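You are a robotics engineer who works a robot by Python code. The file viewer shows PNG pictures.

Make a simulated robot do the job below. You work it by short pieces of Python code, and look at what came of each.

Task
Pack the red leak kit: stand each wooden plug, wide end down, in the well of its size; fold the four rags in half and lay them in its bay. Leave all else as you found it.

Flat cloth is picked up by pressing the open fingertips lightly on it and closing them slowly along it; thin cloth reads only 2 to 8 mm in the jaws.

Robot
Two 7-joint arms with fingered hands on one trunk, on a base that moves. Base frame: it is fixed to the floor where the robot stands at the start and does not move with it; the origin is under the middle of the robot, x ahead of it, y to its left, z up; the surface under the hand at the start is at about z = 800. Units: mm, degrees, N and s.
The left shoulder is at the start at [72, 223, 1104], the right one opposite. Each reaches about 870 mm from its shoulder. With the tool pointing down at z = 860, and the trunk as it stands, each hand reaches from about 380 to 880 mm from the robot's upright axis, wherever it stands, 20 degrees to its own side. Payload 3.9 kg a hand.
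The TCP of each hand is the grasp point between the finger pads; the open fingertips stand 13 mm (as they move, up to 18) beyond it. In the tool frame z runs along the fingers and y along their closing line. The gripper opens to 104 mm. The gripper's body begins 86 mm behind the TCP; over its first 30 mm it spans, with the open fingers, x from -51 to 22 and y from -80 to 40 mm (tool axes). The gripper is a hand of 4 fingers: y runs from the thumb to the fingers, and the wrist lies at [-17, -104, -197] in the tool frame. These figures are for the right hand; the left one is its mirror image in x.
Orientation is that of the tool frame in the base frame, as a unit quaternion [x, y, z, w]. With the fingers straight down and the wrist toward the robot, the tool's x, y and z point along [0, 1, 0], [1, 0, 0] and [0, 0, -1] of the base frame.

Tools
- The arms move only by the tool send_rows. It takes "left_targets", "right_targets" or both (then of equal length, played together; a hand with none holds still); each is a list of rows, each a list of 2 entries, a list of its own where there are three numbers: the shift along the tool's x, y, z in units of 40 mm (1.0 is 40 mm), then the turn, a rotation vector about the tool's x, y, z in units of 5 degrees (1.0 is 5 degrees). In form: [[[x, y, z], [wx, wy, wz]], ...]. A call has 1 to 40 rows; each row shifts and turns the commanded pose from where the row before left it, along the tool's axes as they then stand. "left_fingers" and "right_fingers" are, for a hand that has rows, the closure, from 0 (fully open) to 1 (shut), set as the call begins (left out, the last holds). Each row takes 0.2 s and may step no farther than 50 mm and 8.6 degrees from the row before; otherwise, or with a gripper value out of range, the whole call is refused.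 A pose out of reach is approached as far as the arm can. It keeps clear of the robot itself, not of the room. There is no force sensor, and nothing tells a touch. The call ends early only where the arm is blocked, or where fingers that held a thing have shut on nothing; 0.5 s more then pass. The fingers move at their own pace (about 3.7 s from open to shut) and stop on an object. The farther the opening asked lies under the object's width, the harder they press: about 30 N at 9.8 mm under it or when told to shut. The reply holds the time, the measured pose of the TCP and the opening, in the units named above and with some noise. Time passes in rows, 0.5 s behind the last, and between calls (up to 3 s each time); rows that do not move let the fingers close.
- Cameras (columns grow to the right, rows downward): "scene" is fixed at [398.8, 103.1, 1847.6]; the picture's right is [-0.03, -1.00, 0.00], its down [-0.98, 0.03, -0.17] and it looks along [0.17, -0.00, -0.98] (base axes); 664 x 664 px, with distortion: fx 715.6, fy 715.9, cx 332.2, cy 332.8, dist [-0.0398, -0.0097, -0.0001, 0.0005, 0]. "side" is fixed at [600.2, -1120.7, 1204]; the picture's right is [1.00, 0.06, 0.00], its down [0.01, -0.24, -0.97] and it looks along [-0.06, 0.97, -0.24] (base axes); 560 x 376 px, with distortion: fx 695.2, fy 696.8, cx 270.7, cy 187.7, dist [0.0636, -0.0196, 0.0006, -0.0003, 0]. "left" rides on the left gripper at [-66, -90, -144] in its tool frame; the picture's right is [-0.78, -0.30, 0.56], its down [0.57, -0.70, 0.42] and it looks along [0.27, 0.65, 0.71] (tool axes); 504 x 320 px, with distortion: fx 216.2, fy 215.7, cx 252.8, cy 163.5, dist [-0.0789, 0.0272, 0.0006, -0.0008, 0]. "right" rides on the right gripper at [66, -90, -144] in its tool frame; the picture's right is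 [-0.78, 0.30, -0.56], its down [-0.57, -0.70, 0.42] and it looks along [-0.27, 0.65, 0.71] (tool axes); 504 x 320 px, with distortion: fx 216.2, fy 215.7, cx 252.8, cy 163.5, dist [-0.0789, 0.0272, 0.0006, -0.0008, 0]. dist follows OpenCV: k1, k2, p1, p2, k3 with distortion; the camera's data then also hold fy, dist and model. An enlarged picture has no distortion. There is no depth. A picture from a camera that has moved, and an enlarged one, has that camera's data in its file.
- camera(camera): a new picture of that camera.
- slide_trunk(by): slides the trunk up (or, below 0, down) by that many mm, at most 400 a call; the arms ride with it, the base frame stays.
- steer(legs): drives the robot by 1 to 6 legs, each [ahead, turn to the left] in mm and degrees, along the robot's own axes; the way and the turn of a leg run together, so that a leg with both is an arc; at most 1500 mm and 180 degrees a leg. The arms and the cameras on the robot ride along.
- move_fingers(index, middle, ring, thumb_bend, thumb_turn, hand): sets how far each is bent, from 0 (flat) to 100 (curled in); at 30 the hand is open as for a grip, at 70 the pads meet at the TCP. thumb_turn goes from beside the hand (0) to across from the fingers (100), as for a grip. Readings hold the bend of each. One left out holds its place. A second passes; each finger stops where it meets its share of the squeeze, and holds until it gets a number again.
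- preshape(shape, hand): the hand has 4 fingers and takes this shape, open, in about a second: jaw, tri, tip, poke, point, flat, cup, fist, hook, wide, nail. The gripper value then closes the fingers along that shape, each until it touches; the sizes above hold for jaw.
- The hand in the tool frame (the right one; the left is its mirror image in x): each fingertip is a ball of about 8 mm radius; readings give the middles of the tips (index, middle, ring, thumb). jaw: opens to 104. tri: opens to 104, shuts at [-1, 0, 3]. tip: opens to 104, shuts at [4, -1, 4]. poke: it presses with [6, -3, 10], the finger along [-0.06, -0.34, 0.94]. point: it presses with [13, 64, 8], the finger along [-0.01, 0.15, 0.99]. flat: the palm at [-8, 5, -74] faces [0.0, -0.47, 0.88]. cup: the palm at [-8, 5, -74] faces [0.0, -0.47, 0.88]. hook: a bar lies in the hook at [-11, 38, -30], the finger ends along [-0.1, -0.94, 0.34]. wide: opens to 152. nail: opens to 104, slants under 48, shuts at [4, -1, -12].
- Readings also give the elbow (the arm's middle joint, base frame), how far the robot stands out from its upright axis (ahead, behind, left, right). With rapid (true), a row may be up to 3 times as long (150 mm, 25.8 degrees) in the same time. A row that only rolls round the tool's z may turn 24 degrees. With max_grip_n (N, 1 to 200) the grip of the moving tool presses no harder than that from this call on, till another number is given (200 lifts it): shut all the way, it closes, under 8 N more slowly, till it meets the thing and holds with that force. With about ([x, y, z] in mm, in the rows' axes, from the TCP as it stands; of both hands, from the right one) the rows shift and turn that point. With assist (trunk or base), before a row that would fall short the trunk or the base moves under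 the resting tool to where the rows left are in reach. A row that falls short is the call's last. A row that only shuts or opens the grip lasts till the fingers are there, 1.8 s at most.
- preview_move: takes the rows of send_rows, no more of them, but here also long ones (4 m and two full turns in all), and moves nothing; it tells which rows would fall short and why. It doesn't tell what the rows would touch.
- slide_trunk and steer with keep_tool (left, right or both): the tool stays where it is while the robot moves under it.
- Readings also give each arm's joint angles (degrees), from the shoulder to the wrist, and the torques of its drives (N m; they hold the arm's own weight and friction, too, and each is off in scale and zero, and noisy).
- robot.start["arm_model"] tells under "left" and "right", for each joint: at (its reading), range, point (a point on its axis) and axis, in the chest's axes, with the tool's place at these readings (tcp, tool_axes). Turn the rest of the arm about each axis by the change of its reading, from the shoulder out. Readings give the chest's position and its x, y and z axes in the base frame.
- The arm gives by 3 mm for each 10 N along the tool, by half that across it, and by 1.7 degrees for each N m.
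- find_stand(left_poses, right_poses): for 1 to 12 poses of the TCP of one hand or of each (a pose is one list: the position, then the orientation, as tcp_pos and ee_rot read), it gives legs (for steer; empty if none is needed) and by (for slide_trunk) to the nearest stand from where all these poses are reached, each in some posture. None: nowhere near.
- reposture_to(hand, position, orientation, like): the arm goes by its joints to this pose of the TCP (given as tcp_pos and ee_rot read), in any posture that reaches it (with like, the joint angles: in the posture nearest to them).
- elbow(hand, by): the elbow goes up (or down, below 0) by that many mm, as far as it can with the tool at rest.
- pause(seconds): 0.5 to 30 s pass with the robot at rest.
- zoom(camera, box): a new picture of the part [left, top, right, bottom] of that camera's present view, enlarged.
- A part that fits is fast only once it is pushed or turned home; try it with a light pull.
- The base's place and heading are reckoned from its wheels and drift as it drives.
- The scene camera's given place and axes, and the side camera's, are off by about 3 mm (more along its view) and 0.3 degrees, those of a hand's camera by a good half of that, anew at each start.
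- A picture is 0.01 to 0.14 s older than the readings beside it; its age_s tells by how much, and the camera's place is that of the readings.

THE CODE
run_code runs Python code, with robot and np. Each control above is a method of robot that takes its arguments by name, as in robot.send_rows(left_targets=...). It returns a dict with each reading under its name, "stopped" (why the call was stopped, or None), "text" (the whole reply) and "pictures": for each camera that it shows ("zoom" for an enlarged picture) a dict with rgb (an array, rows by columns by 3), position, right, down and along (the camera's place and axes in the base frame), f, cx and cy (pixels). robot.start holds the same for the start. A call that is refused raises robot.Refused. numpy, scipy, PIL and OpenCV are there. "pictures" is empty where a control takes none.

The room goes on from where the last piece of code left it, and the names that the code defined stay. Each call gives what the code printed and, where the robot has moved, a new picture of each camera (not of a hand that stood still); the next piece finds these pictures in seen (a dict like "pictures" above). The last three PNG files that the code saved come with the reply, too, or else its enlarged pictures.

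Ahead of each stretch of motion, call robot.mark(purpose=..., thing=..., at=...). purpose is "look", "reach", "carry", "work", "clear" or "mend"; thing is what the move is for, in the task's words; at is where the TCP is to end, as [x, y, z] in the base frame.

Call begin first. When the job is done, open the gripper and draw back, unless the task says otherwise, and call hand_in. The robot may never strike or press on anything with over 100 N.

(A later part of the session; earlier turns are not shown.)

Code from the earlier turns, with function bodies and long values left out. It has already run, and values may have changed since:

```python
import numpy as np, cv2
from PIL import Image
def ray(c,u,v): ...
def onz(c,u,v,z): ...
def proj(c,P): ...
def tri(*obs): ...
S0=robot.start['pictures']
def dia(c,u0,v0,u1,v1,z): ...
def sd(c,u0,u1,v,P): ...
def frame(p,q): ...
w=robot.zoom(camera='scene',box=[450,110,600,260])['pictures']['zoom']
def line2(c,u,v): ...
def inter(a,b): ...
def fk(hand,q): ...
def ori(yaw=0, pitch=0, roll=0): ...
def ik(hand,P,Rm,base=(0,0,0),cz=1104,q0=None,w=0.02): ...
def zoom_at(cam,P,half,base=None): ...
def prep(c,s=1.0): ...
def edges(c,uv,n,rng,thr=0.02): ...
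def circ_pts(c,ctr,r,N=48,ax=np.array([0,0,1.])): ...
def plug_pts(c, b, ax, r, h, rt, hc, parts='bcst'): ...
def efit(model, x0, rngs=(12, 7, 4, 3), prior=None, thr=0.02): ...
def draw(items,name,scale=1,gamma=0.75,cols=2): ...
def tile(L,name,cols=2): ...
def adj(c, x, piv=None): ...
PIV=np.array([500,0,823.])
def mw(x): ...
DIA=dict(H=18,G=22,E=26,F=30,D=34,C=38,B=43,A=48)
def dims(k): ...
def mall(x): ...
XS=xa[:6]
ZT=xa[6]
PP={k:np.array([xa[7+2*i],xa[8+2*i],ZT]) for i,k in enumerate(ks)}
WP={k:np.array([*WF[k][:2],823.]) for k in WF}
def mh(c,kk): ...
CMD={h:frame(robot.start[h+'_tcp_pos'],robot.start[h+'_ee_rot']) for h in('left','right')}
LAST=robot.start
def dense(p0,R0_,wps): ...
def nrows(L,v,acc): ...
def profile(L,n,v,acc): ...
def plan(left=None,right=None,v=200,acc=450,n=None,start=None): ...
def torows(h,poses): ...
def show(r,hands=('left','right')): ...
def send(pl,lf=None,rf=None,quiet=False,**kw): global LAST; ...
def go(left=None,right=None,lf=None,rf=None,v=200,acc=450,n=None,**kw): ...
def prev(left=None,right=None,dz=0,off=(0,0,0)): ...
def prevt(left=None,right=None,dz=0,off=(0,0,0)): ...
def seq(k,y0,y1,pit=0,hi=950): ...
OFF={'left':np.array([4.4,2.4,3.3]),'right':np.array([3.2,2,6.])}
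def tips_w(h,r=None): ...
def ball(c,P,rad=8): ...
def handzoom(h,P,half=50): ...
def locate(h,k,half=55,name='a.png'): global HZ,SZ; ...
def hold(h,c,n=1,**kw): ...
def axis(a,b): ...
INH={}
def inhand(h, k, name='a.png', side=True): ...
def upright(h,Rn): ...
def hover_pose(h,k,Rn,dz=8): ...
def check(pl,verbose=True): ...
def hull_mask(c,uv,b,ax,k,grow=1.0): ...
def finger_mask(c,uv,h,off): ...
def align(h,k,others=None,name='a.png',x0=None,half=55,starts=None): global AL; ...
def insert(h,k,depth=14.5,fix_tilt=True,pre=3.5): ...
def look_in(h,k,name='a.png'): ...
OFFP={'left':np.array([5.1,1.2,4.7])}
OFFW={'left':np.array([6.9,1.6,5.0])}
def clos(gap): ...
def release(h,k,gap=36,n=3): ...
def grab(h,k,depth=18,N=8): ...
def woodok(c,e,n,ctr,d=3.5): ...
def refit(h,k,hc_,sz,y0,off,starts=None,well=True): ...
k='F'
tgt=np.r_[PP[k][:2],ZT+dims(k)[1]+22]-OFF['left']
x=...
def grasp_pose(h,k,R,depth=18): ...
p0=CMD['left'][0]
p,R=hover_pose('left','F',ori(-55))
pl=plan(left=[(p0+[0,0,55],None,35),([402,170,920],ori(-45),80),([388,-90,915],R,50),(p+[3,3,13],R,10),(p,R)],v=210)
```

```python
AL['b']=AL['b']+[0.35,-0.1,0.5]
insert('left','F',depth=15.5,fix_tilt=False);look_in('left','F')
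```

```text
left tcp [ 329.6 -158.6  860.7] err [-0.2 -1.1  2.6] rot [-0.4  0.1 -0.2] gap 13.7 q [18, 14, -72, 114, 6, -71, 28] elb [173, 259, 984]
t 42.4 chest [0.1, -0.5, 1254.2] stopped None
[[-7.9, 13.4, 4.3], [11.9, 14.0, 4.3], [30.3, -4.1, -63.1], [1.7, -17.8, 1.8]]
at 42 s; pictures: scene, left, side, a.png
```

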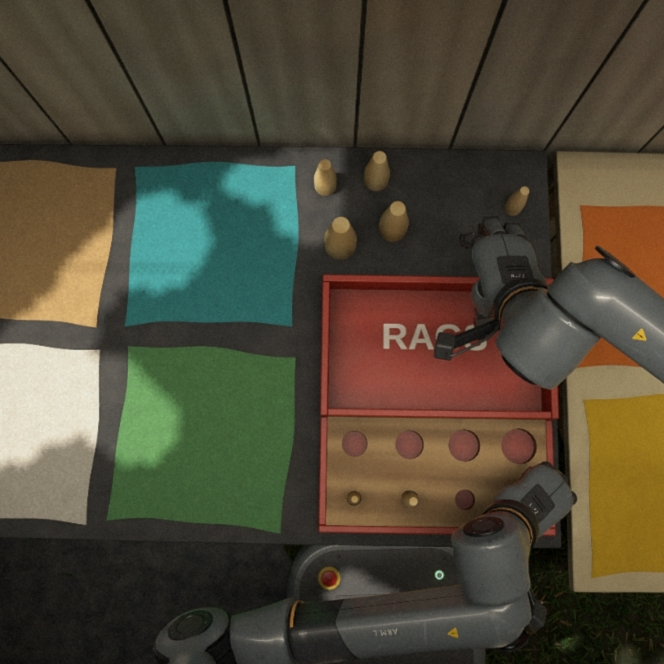

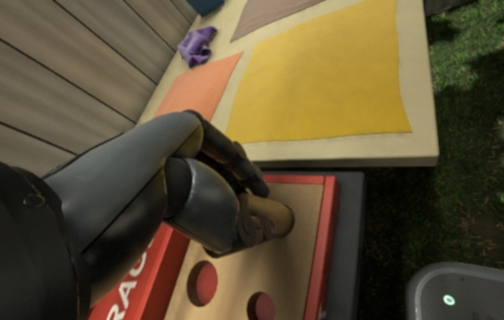

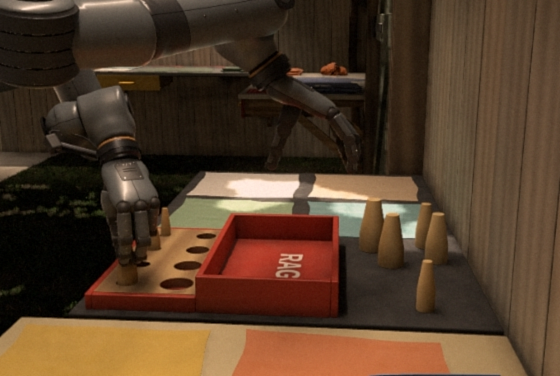

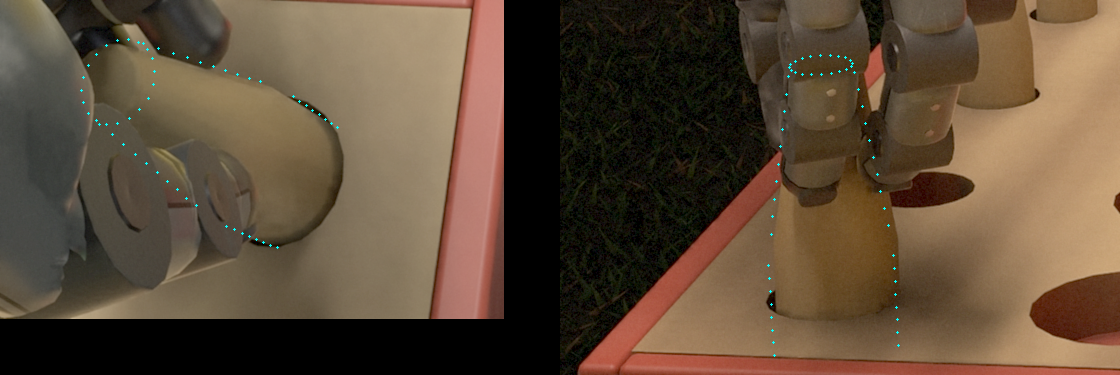

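```python
wz_=zoom_at('scene',[870,60,800],60,S0['scene'])
g=cv2.GaussianBlur(wz_['rgb'].astype(np.float32),(0,0),1.5).sum(2)
Image.fromarray(np.clip((wz_['rgb']/255)**0.6*255,0,255).astype(np.uint8)).save('a.png')
for u in (40,150,330,600):
    v0=int(proj(wz_,[877,onz(wz_,u,330,800)[1],800.5])[0][1]);col=g[v0-25:v0+25,u-5:u+5].mean(1);v=v0-25+col.argmin()
    print(u,v,onz(wz_,u,v,800.5))
OFF['left']=np.array([6.5,-1.5,4.9]);OFF['right']=np.array([3.2,2,6.])
def hov(h,k,dz=0): return np.r_[PP[k][:2],ZT+dims(k)[1]+22+dz]-OFF[h]
p0=CMD['left'][0]
for dzt in(50,65):
    Lw=[(p0+[0,0,50],None,14),([410,-40,935],ori(-45,3),80),([600,110,965],ori(-25,9),100),(hov('left','D',dzt+3)+[-4,0,0],ori(-8,12))]
    Rw=[(hov('right','E',dzt),ori(0))]
    pl=plan(left=Lw,right=Rw,v=200);print(dzt,check(pl))
    for k in'DC':
        z=ZT+dims(k)[1]-18-5;P=PP[k]-OFF['left'];W=WP[k]-OFF['left']
        print(k,prevt(left=[([410,-40,935-dzt],ori(-45,3)),([P[0],P[1],z+45],ori(-8,13)),([P[0],P[1],z],None),([P[0],P[1],z+105],None),([560,W[1],z+105],ori(-30,13)),([W[0],W[1],z+60],ori(-45,13)),([W[0],W[1],z+5],None)],dz=-dzt))
    print('E',prevt(right=seq('E',0,0),dz=-dzt))
```

```text
40 310 [879.6 142.1 800.5]
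150 311 [878.5 110.9 800.5]
330 314 [876.2  59.9 800.5]
600 318 [873.  -16.7 800.5]
50 True
D every row is in reach
C every row is in reach
E right hand would fall short: row 4, 5, 6 (row 4: the arm would meet the other arm; short by 23.0 mm and 0.0 degrees; the last pose is in reach with th
65 True
D every row is in reach
C every row is in reach
E right hand would fall short: row 4, 5, 6 (row 4: the arm would meet the other arm; short by 26.0 mm and 0.0 degrees; the last pose is in reach with th
at 42 s; pictures: scene, side, a.png
```

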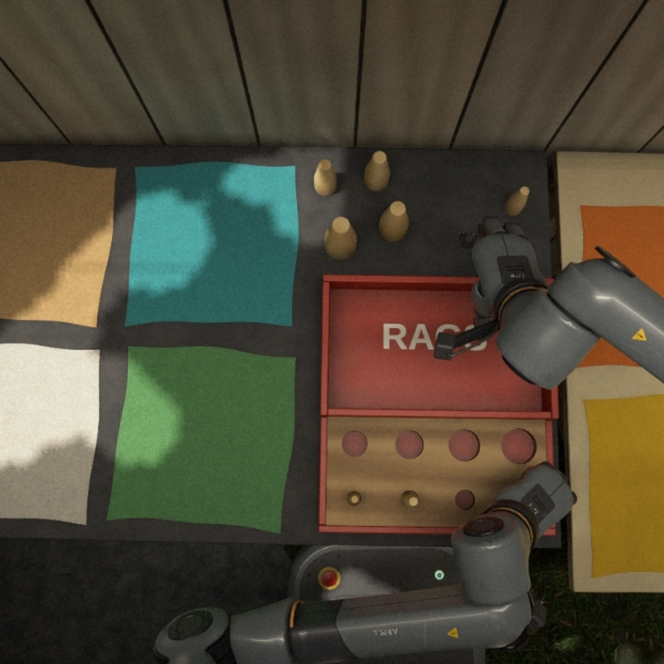

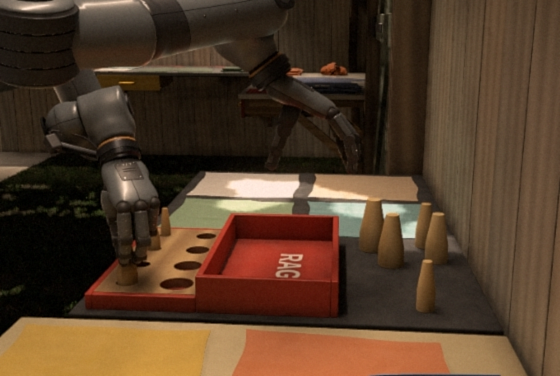

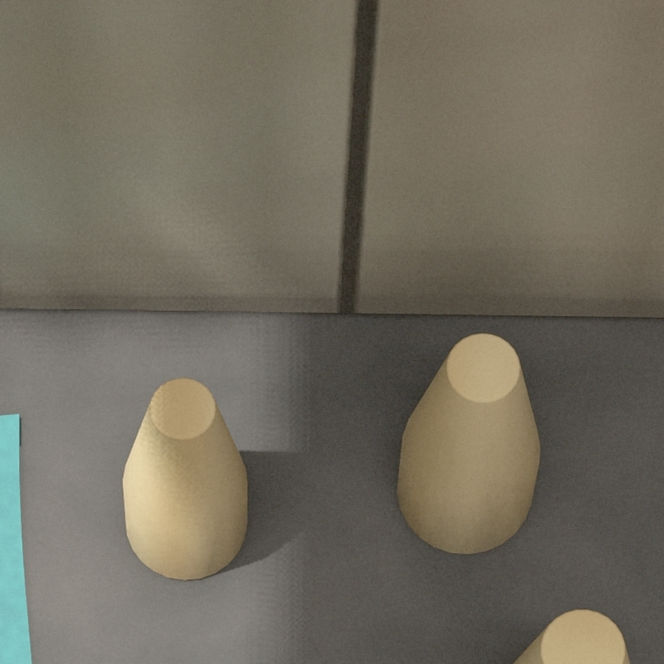

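```python
dzt=50
release('left','F',36)
robot.mark(purpose='reach',thing='wooden plug (34 mm)',at=(hov('left','D',3)+[-4,0,0]).round().tolist())
r=robot.preshape(shape='tri',hand='right')
Lw=[(p0+[0,0,50],None,14),([410,-40,935],ori(-45,3),80),([600,110,960],ori(-25,9),100),(hov('left','D',dzt+3)+[-4,0,0],ori(-8,13))]
Rw=[(hov('right','E',dzt+3),ori(0))]
pl=plan(left=Lw,right=Rw,v=200)
# the right hand goes first, so that it is out of the way early
pr=plan(right=Rw,v=160)['right'];pl['right']=pr+[pr[-1]]*(len(pl['left'])-len(pr))
assert check(pl)
send(pl,rf=clos(40))
def trunk(by,keep=None):
    global LAST
    c0=LAST['chest position'][2]
    r=robot.slide_trunk(by=by,**({'keep_tool':keep} if keep else {}));LAST=r
    for h_ in CMD:
        if keep not in('both',h_): CMD[h_]=(CMD[h_][0]+[0,0,by],CMD[h_][1])
    show(r);return r
trunk(-dzt)
x=locate('left','D')
```

```text
gap 35.6 43.8
left tcp [804.1 104.6 950.8] err [-0.7  0.7  0.8] rot [-0.3  0.1 -0. ] gap 36.0 q [52, 15, -32, 55, 17, -47, 30] elb [328, 243, 1102]
right tcp [ 767.6 -187.6  942.5] err [-0.6 -1.2  0.4] rot [-0.4  0.1 -0.2] gap 41.5 q [63, 37, -50, 46, -125, 52, -159] elb [346, -326, 1183]
t 49.1 chest [0.3, -0.5, 1254.1] stopped None
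left tcp [803.6 104.9 901.3] err [-1.2  1.   1.3] rot [-0.3 -0.1  0. ] gap 36.0 q [52, 16, -34, 55, 18, -47, 31] elb [328, 247, 1053]
right tcp [ 768.  -187.1  893. ] err [-0.2 -0.7  0.9] rot [-0.3 -0.  -0.2] gap 41.5 q [62, 37, -48, 46, -126, 52, -160] elb [346, -325, 1130]
t 50.3 chest [-0.2, -0.0, 1203.8] stopped None
offset [ 6.5 -3.3  6.1] (0.57, 69, 78) plug told [808.8 105.7 794.5]
at 50 s; pictures: scene, right, left, side, a.png
```

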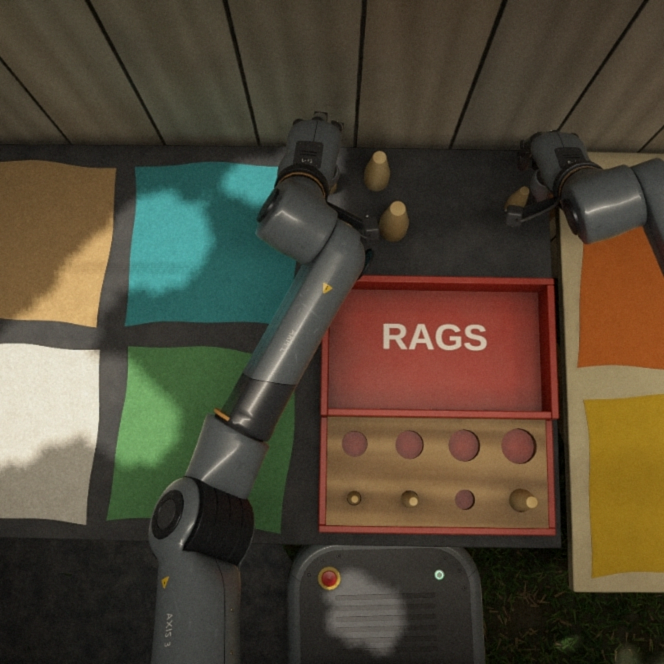

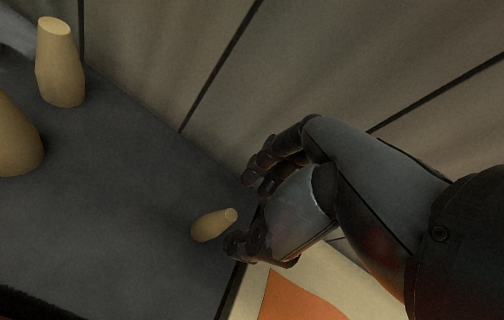

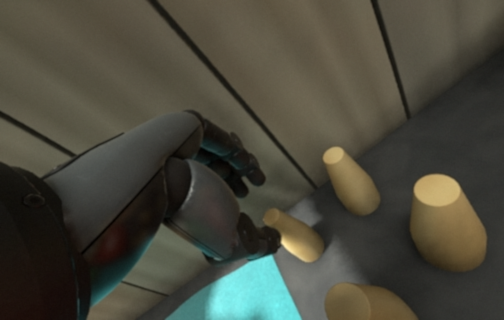

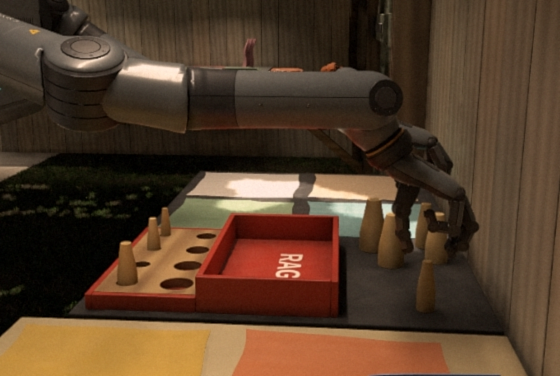

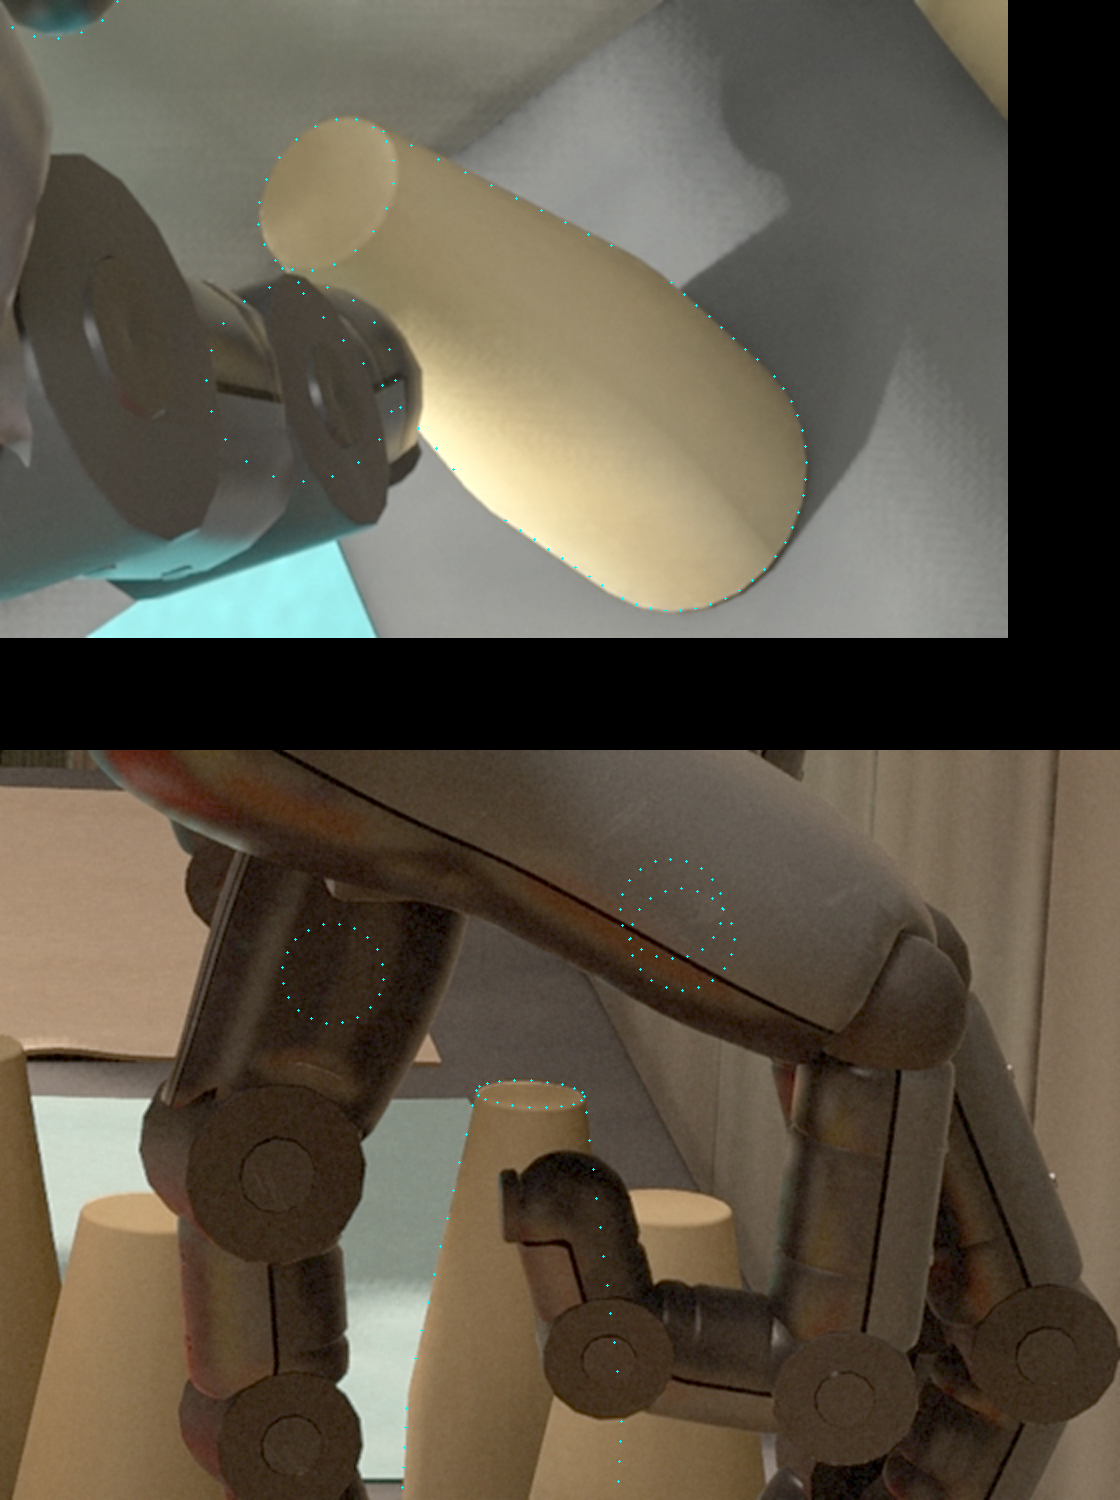

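```python
OFF['left']=x
cl=adj(seen['left'],np.r_[OFF['left'],0,0,0]);cr=adj(seen['right'],np.r_[OFF['right'],0,0,0])
print('groove y55',inter(line2(cr,81,40),line2(wz_,351,250)), 'groove y-97',inter(line2(cl,397,60),line2(w,30,90)),inter(line2(cl,397,60),line2(cr,215,77)))
sh=adj(zoom_at('side',np.array(LAST['right_tcp_pos'])+[10,0,40],60,S0['side']),XS,PIV)
im=np.clip((sh['rgb']/255)**0.5*255,0,255).astype(np.uint8);im=cv2.resize(im,None,fx=2,fy=2,interpolation=cv2.INTER_CUBIC)
p,R=frame(LAST['right_tcp_pos'],LAST['right_ee_rot']);p=p+OFF['right']
for y in range(-70,71,10):
    for z in range(-90,21,10):
        u,v=proj(sh,p+R@np.array([-11,y,z]))[0]*2+0.5; cv2.circle(im,(int(round(u)),int(round(v))),3 if (y==0 or z==0) else 2,(0,255,0) if (y==0 or z==0) else (255,255,0),-1)
for t in LAST['right_fingertips']:
    u,v=proj(sh,p+R@np.array(t))[0]*2+0.5; cv2.circle(im,(int(round(u)),int(round(v))),3,(255,0,0),-1)
Image.fromarray(im).save('a.png');print(LAST['right_fingertips'],LAST['left_fingertips'])
```

```text
groove y55 [879.7  54.9] groove y-97 [860.4 -88.2] [871.3 -96.8]
[[8.7, 28.6, 3.7], [-11.1, 28.0, 4.4], [-30.0, -7.1, -54.2], [0.5, -30.3, 2.7]] [[-9.3, 26.5, 4.5], [10.9, 25.7, 4.1], [29.8, -7.1, -53.6], [0.1, -28.1, 2.3]]
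at 50 s; pictures: a.png
```

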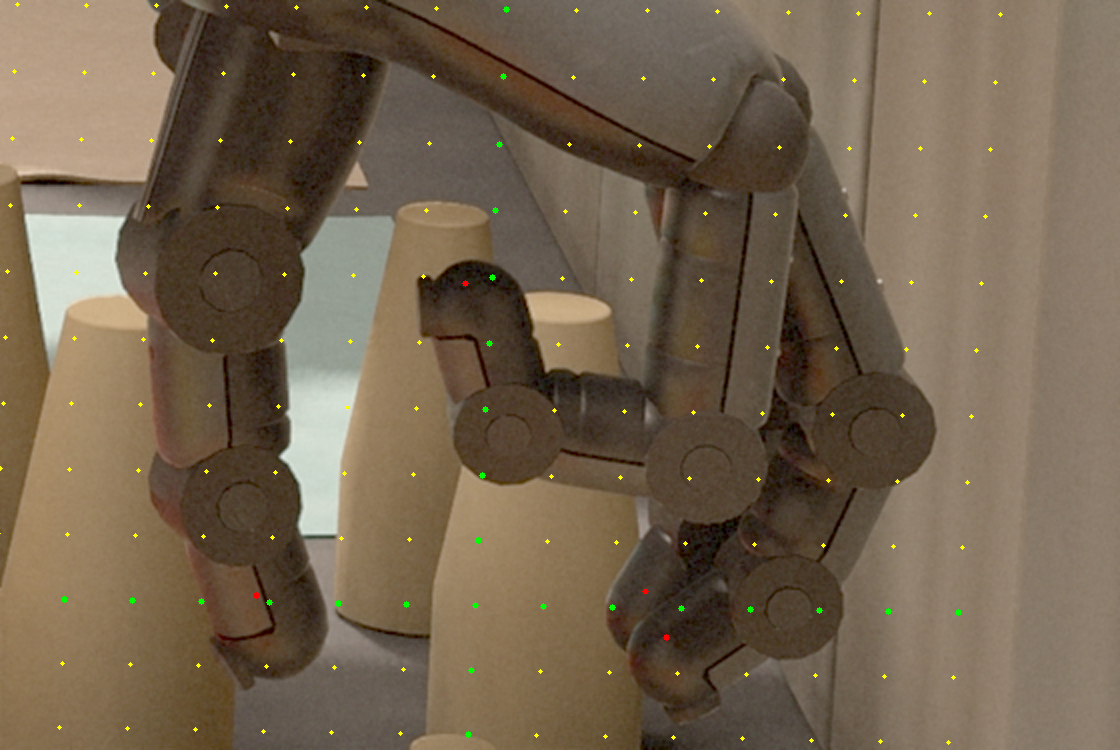

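```python
def inhand(h,k,name='a.png',side=True):
    hz=adj(zoom_at(h,PP[k]-OFF[h]+[0,0,45],62),np.r_[OFF[h],0,0,0])
    sz=adj(zoom_at('side',PP[k]+[0,0,55],50,S0['side']),XS,PIV)
    x0=np.r_[PP[k],0,0]
    def m(x): return [(c,*plug_pts(c,x[:3],axis(*x[3:]),*dims(k))) for c in((hz,sz) if side else (hz,))]
    x,q=efit(m,x0,rngs=(16,9,5,3),prior=lambda y:(y-x0)*[.3,.3,2,.3,.3]);print('moved',x-x0,q)
    draw([(c,*plug_pts(c,x[:3],axis(*x[3:]),*dims(k))) for c in(hz,sz)],name,scale=1,gamma=0.6,cols=2)
    p,R=frame(LAST[h+'_tcp_pos'],LAST[h+'_ee_rot'])
    INH[h]=(R.T@(x[:3]-OFF[h]-p),R.T@axis(*x[3:]));print('in hand',INH[h][0],np.round(INH[h][1],3).tolist())
def grab(h,k,depth=18,N=8,shift=(0,0,0),side=True):
    g=grasp_pose(h,k,CMD[h][1],depth)+shift
    robot.mark(purpose='reach',thing='wooden plug (%d mm)'%DIA[k],at=g.round().tolist())
    p0=CMD[h][0]
    go(**{h:[(np.r_[g[:2],p0[2]-12],None,6),(g,None)]},v=80,quiet=True)
    r=hold(h,1.0,max_grip_n=N);print(r[h+'_fingertips'],r[h+'_bend'])
    inhand(h,k,side=side)
grab('left','D',shift=(1.0,-0.7,0),side=False)
```

```text
left tcp [808.  105.4 856.8] err [-0.8  1.2  1. ] rot [-0.2 -0.   0.1] gap 15.8 q [52, 13, -35, 46, 17, -39, 31] elb [329, 230, 1052]
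t 53.0 chest [0.2, -0.2, 1203.6] stopped None
[[-7.5, 16.4, 4.2], [10.8, 15.9, 4.9], [30.1, -7.0, -59.9], [0.2, -17.5, 2.4]] [64.0, 63.0, 99.0, 63.0, 100.0]
moved [-0.6  0.4  2.1 -1.5 -0.6] (0.15, 74, 78)
in hand [  1.  -13.4  58.7] [-0.019, 0.202, -0.979]
at 53 s; pictures: scene, left, side, a.png
```

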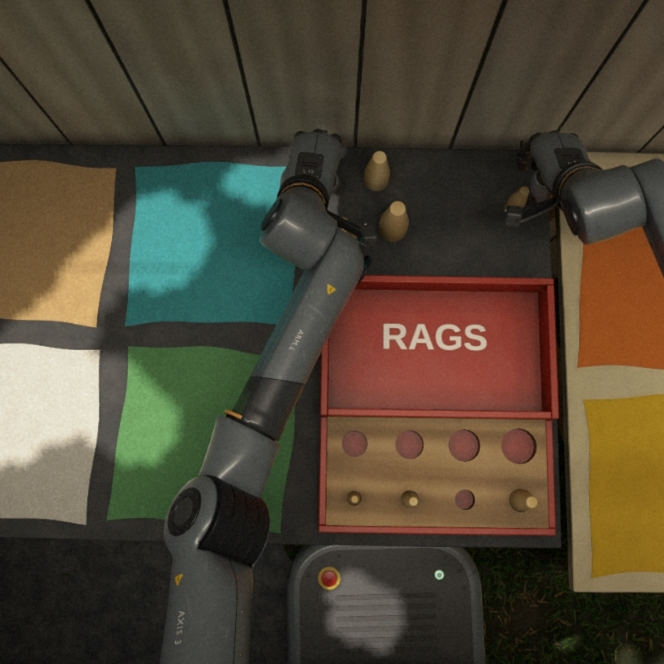

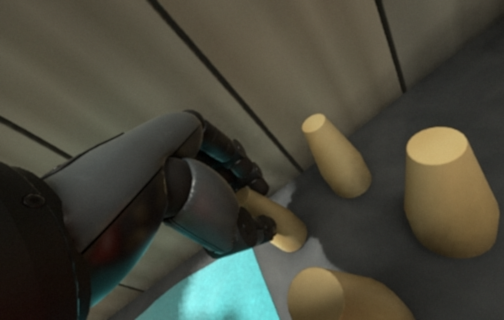

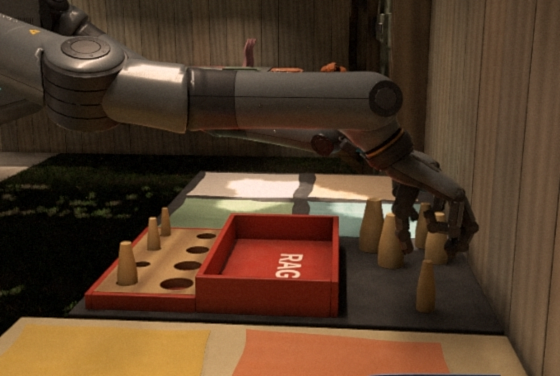

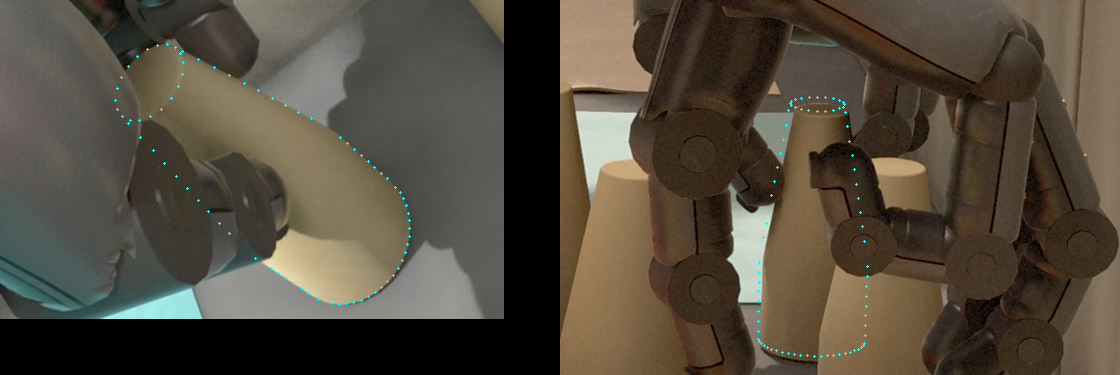

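```python
OFFP['left']=OFF['left'].copy();OFF['left']=np.array([6.5,0.5,5.5])
p0=CMD['left'][0]
p,R=hover_pose('left','D',ori(-45,13),dz=9)
pl=plan(left=[(p0+[-3,3,95],None,45),([660,130,962],ori(-22,13),80),(p+[2,0,58],R,32),(p,R)],v=200)
print(np.array([q[0] for q in pl['left']])[-7:])
if check(pl):
    robot.mark(purpose='carry',thing='wooden plug (34 mm)',at=p.round().tolist())
    r=send(pl);print(r['left_fingertips'])
    al=align('left','D',half=62)
```

```text
[[536.9  99.6 953.3]
 [500.6  90.6 950.7]
 [464.4  81.6 948.2]
 [430.3  73.2 943.4]
 [415.2  69.7 920.2]
 [414.1  69.6 895.1]
 [413.9  69.6 886.7]]
left tcp [412.7  69.6 887.2] err [-1.2 -0.   0.5] rot [-0.1 -0.1  0.4] gap 14.4 q [-11, 28, -30, 140, 24, -66, -2] elb [39, 347, 942]
t 57.0 chest [-0.0, -0.7, 1203.4] stopped None
[[-8.1, 14.4, 4.2], [10.8, 15.9, 4.9], [30.2, -4.2, -65.1], [0.2, -17.5, 2.4]]
cam off [6.6, 1.86, 3.23, 0.07, -0.51, 0.42] (0.34, 170, 173) | plug fit (0.29, 86, 93) shift from expected [ 1.7 -2.7 -2.1 -0.5  1. ]
foot - well [0.7, -1.41, 5.11] tilt [-0.6  1.1]
at 57 s; pictures: scene, left, side, a.png
```

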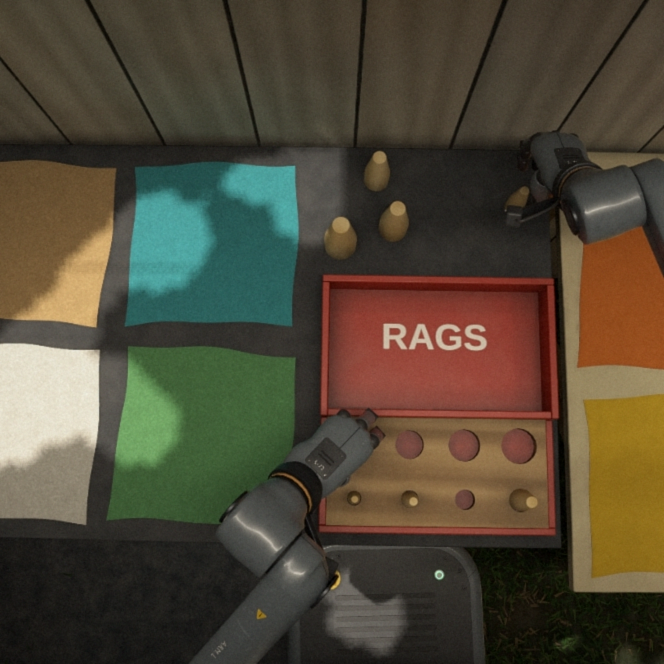

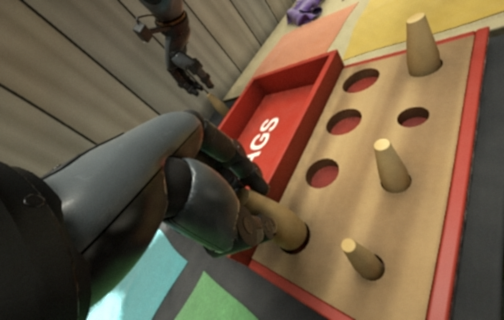

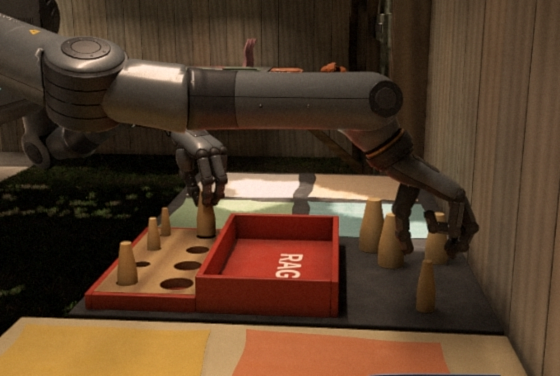

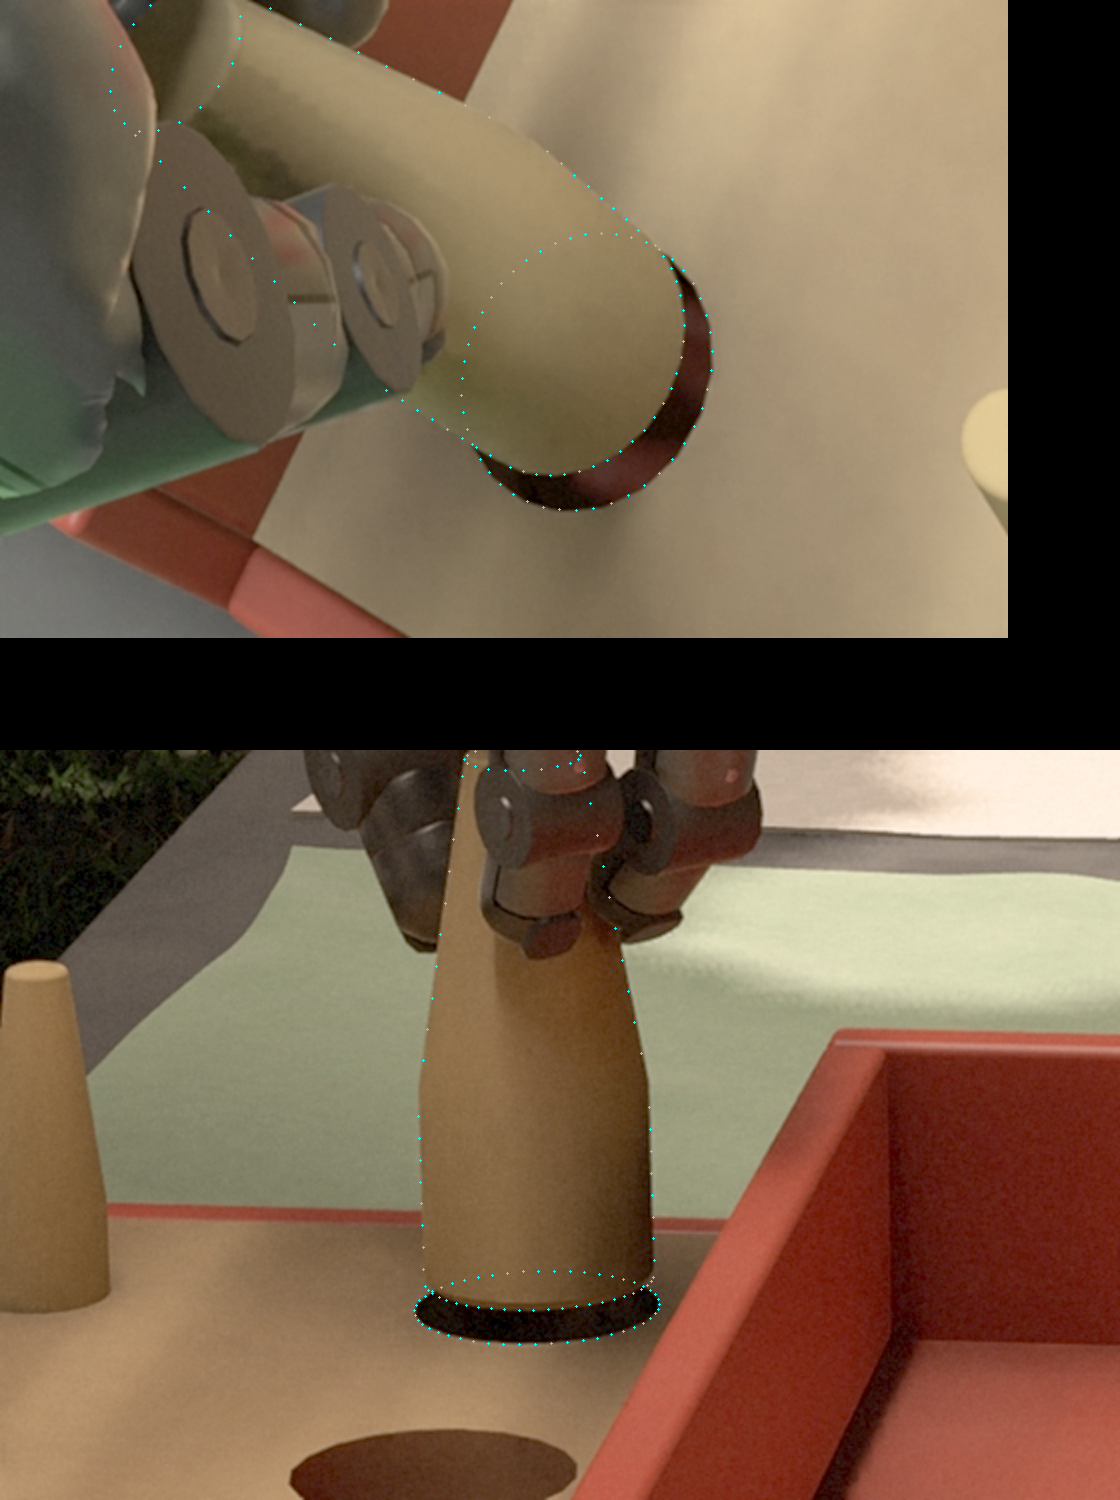

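```python
insert('left','D',depth=14,fix_tilt=False,pre=3.0);look_in('left','D')
```

```text
left tcp [412.8  71.4 869. ] err [-0.4  0.3  1.4] rot [-0.1  0.   0.1] gap 14.4 q [-12, 29, -30, 138, 24, -63, -4] elb [31, 348, 944]
t 58.6 chest [0.2, -0.2, 1203.4] stopped None
[[-8.1, 14.4, 4.2], [10.8, 15.9, 4.9], [30.2, -4.2, -65.1], [0.2, -17.5, 2.4]]
at 59 s; pictures: scene, left, side, a.png
```

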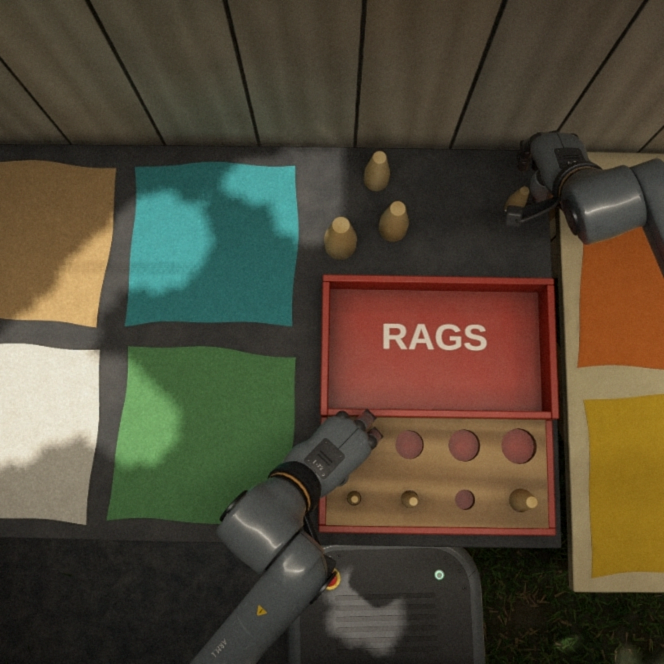

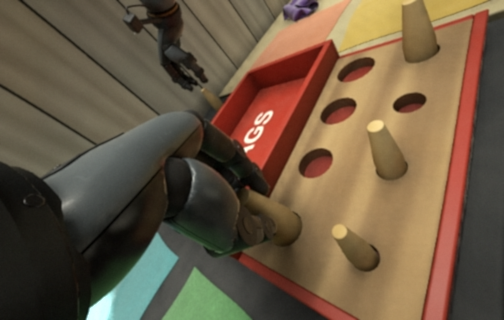

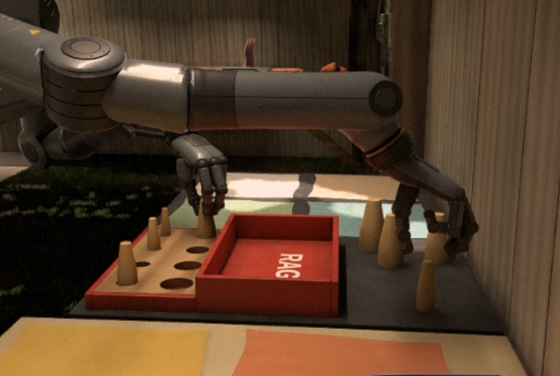

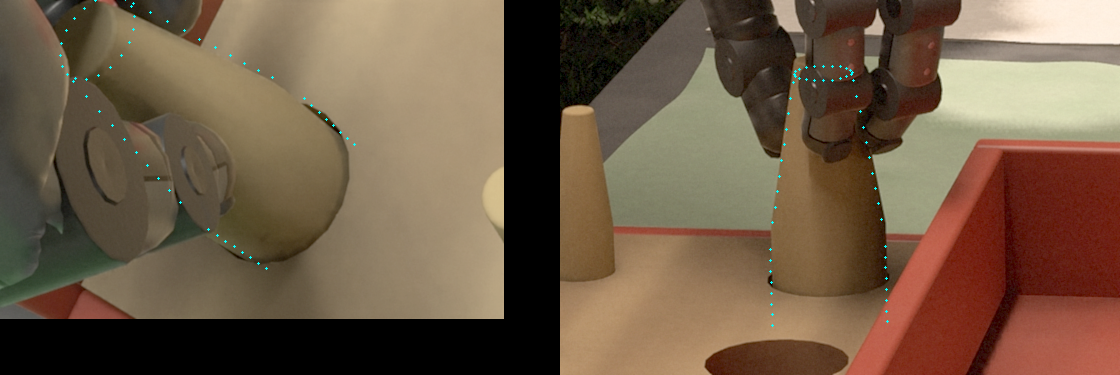

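```python
OFF['left']=np.array([7.0,-3.3,5.5])
p0=CMD['left'][0];tgt=hov('left','C',4)+[-4,0,0]
pl=plan(left=[(p0+[0,0,52],None,16),([620,50,935],ori(-22,15),80),(tgt+[-10,0,20],ori(-6,16),20),(tgt,None)],v=200)
if check(pl):
    release('left','D',33)
    robot.mark(purpose='reach',thing='wooden plug (38 mm)',at=tgt.round().tolist())
    send(pl)
    x=locate('left','C',half=65);print(LAST['left_fingertips'])
    print(prevt(left=[(grasp_pose('left','C',CMD['left'][1]),None)]))
```

```text
gap 33.4 60.2
left tcp [811.2  27.7 905.3] err [-0.6  0.6  1.5] rot [0.  0.2 0.2] gap 33.4 q [58, 9, -43, 45, 11, -44, 46] elb [341, 201, 1072]
t 63.4 chest [0.3, -0.2, 1203.8] stopped None
offset [ 6.3 -4.   5.3] (0.4, 63, 78) plug told [816.5  27.8 795.2]
[[-9.1, 24.6, 4.0], [10.7, 24.9, 4.2], [30.1, -6.4, -54.8], [0.6, -25.6, 2.8]]
every row is in reach
at 63 s; pictures: scene, left, side, a.png
```

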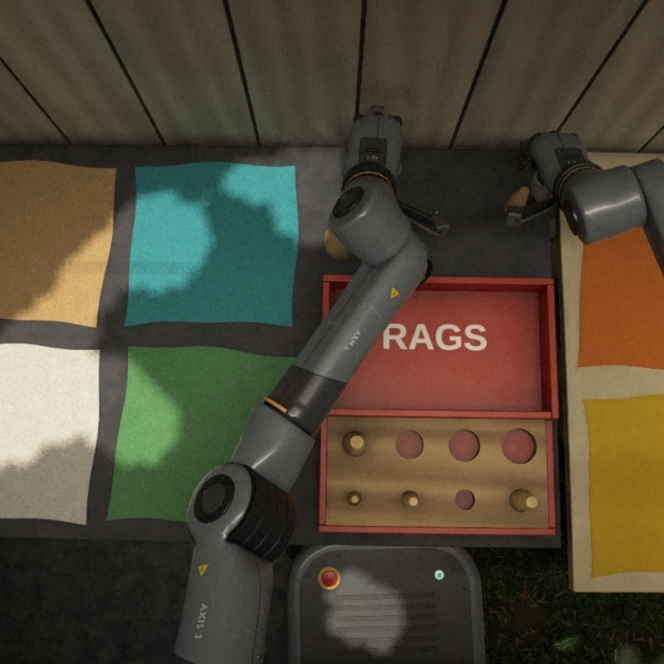

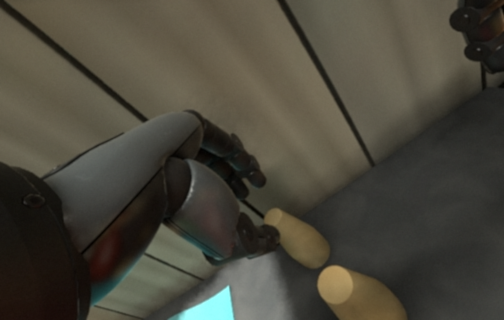

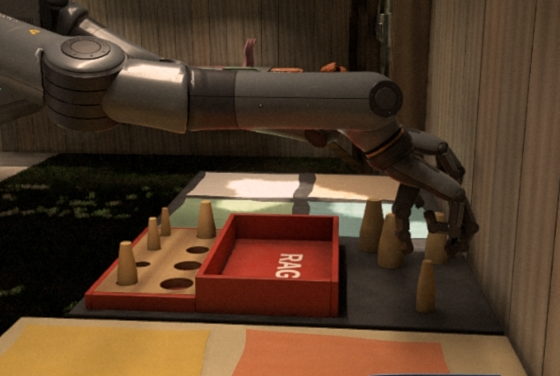

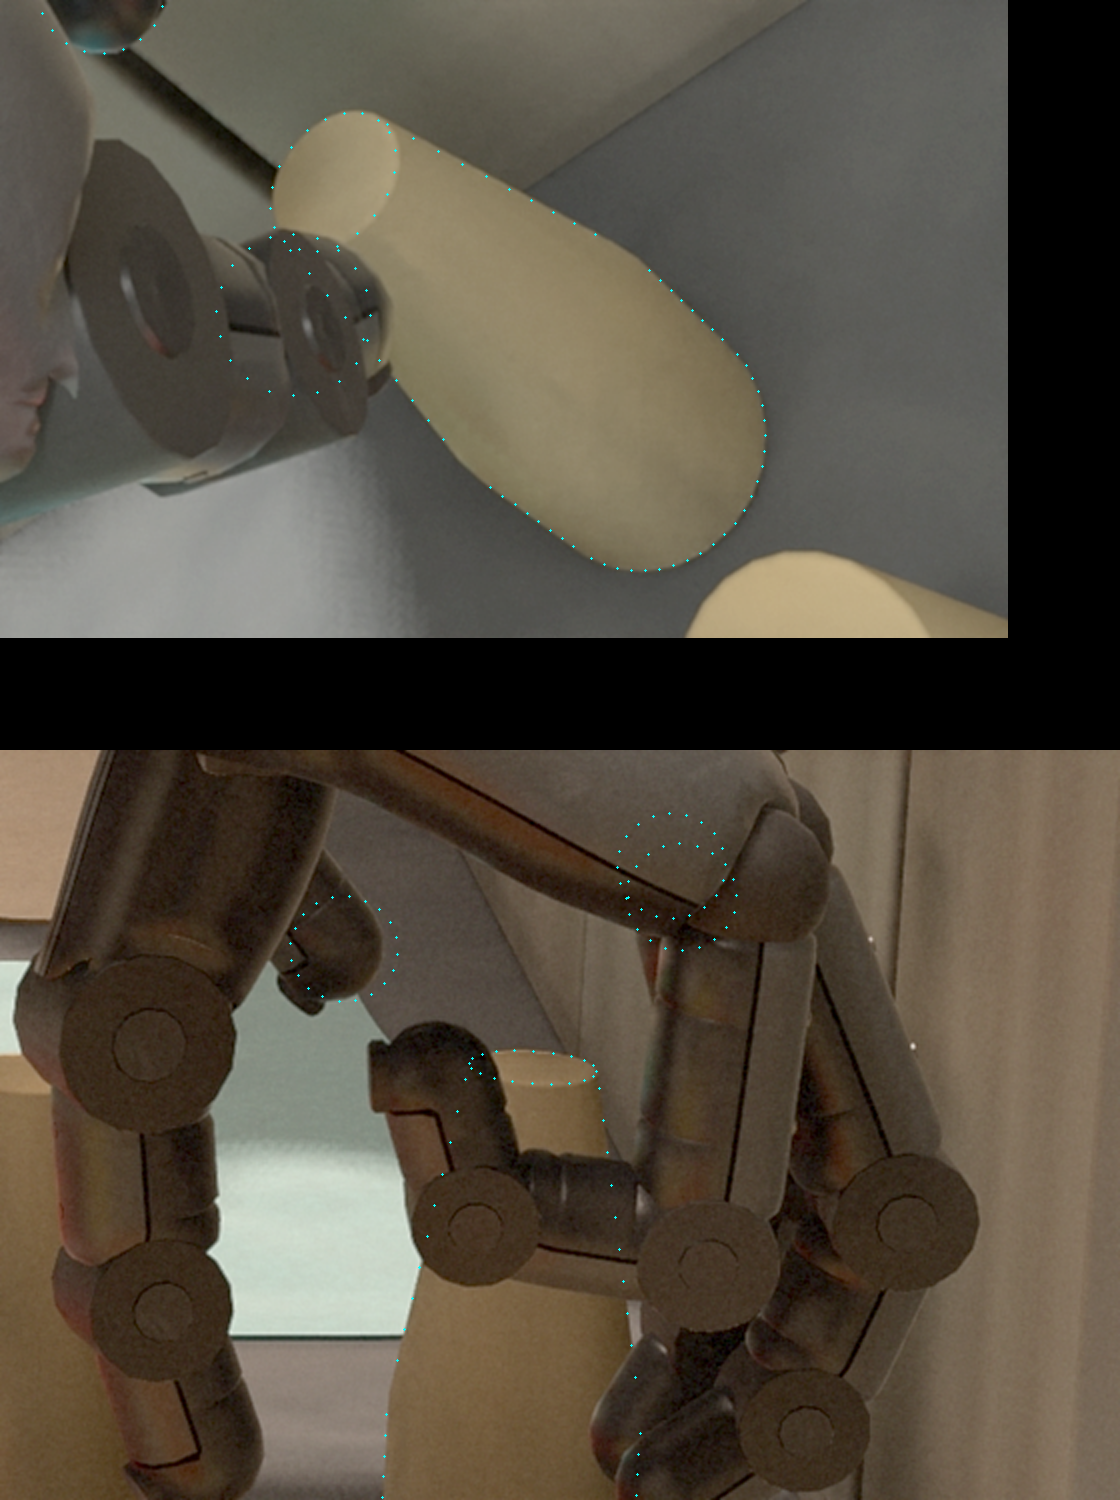

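```python
OFF['left']=x
grab('left','C',depth=17,shift=(0.5,-0.5,-1),side=False)
```

```text
left tcp [815.5  27.2 860.7] err [-0.3  0.8  0.8] rot [0.  0.  0.2] gap 19.2 q [60, 5, -45, 32, 9, -34, 49] elb [339, 175, 1075]
t 66.1 chest [0.1, -0.3, 1203.8] stopped None
[[-8.2, 17.3, 2.7], [10.9, 17.3, 4.0], [29.8, -6.8, -60.8], [-0.5, -20.3, 3.4]] [63.0, 63.0, 99.0, 62.0, 100.0]
moved [-0.2  0.8  1.3 -1.8 -1. ] (0.14, 52, 54)
in hand [  1.5 -17.   61.9] [-0.02, 0.247, -0.969]
at 66 s; pictures: scene, left, side, a.png
```

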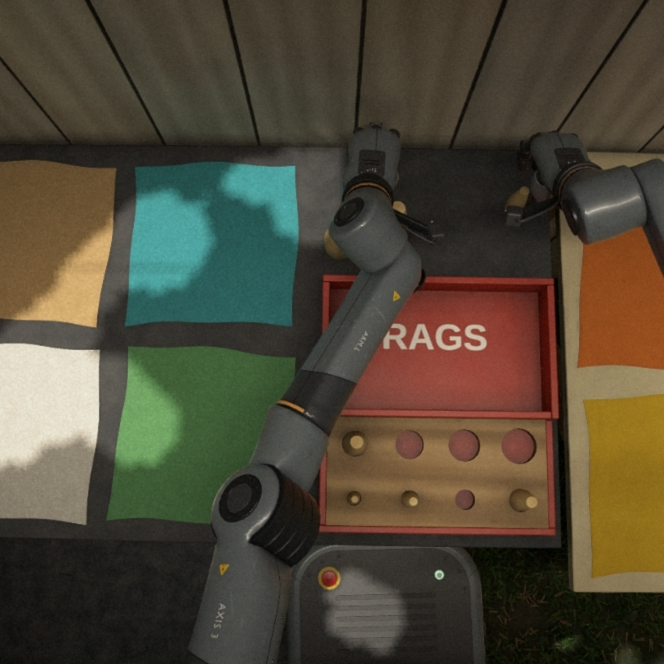

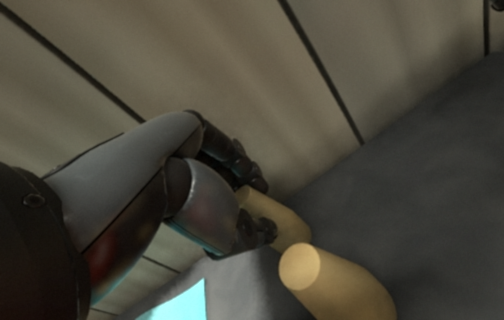

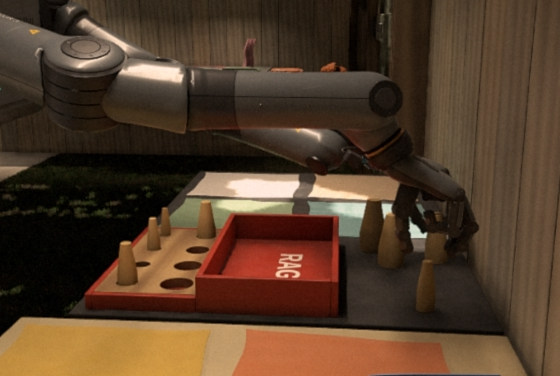

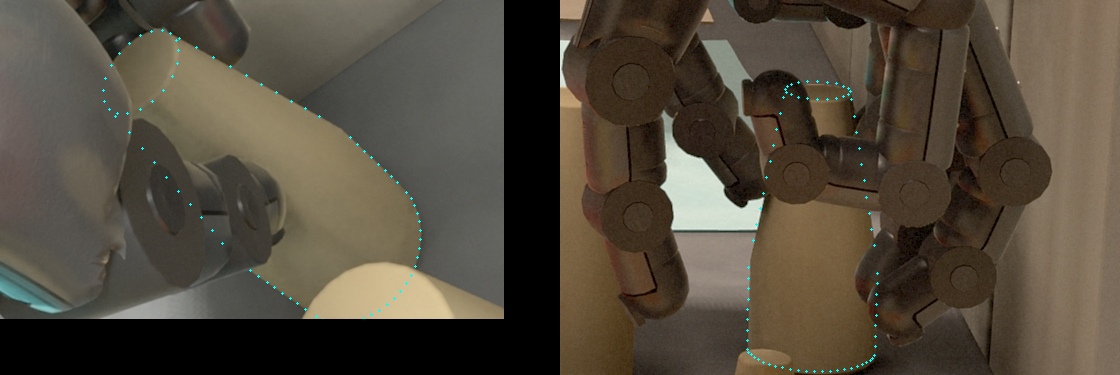

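```python
OFFP['left']=OFF['left'].copy();OFF['left']=np.array([7.3,-1.5,3.0])
p0=CMD['left'][0]
p,R=hover_pose('left','C',ori(-45,16),dz=9)
pl=plan(left=[(p0+[-3,0,110],None,35),([640,15,968],ori(-22,16),80),(p+[2,0,58],R,32),(p,R)],v=200)
if check(pl):
    robot.mark(purpose='carry',thing='wooden plug (38 mm)',at=p.round().tolist())
    r=send(pl);print(r['left_fingertips'])
    al=align('left','C',half=68)
```

```text
left tcp [409.   -5.5 893.5] err [-0.4  0.8  0.3] rot [-0.1  0.1  0.3] gap 17.0 q [6, 40, -50, 137, 11, -58, 26] elb [119, 388, 970]
t 69.9 chest [0.2, -0.2, 1204.1] stopped None
[[-8.1, 16.7, 2.8], [11.3, 16.0, 5.1], [30.2, -4.7, -63.2], [0.3, -18.7, 3.3]]
cam off [7.41, -0.24, 4.39, -0.2, -0.47, 0.34] (0.35, 166, 173) | plug fit (0.63, 56, 63) shift from expected [ 2.2  0.7  2.4 -1.8  0.2]
foot - well [1.84, 2.62, 13.16] tilt [-1.8  0.3]
at 70 s; pictures: scene, left, side, a.png
```

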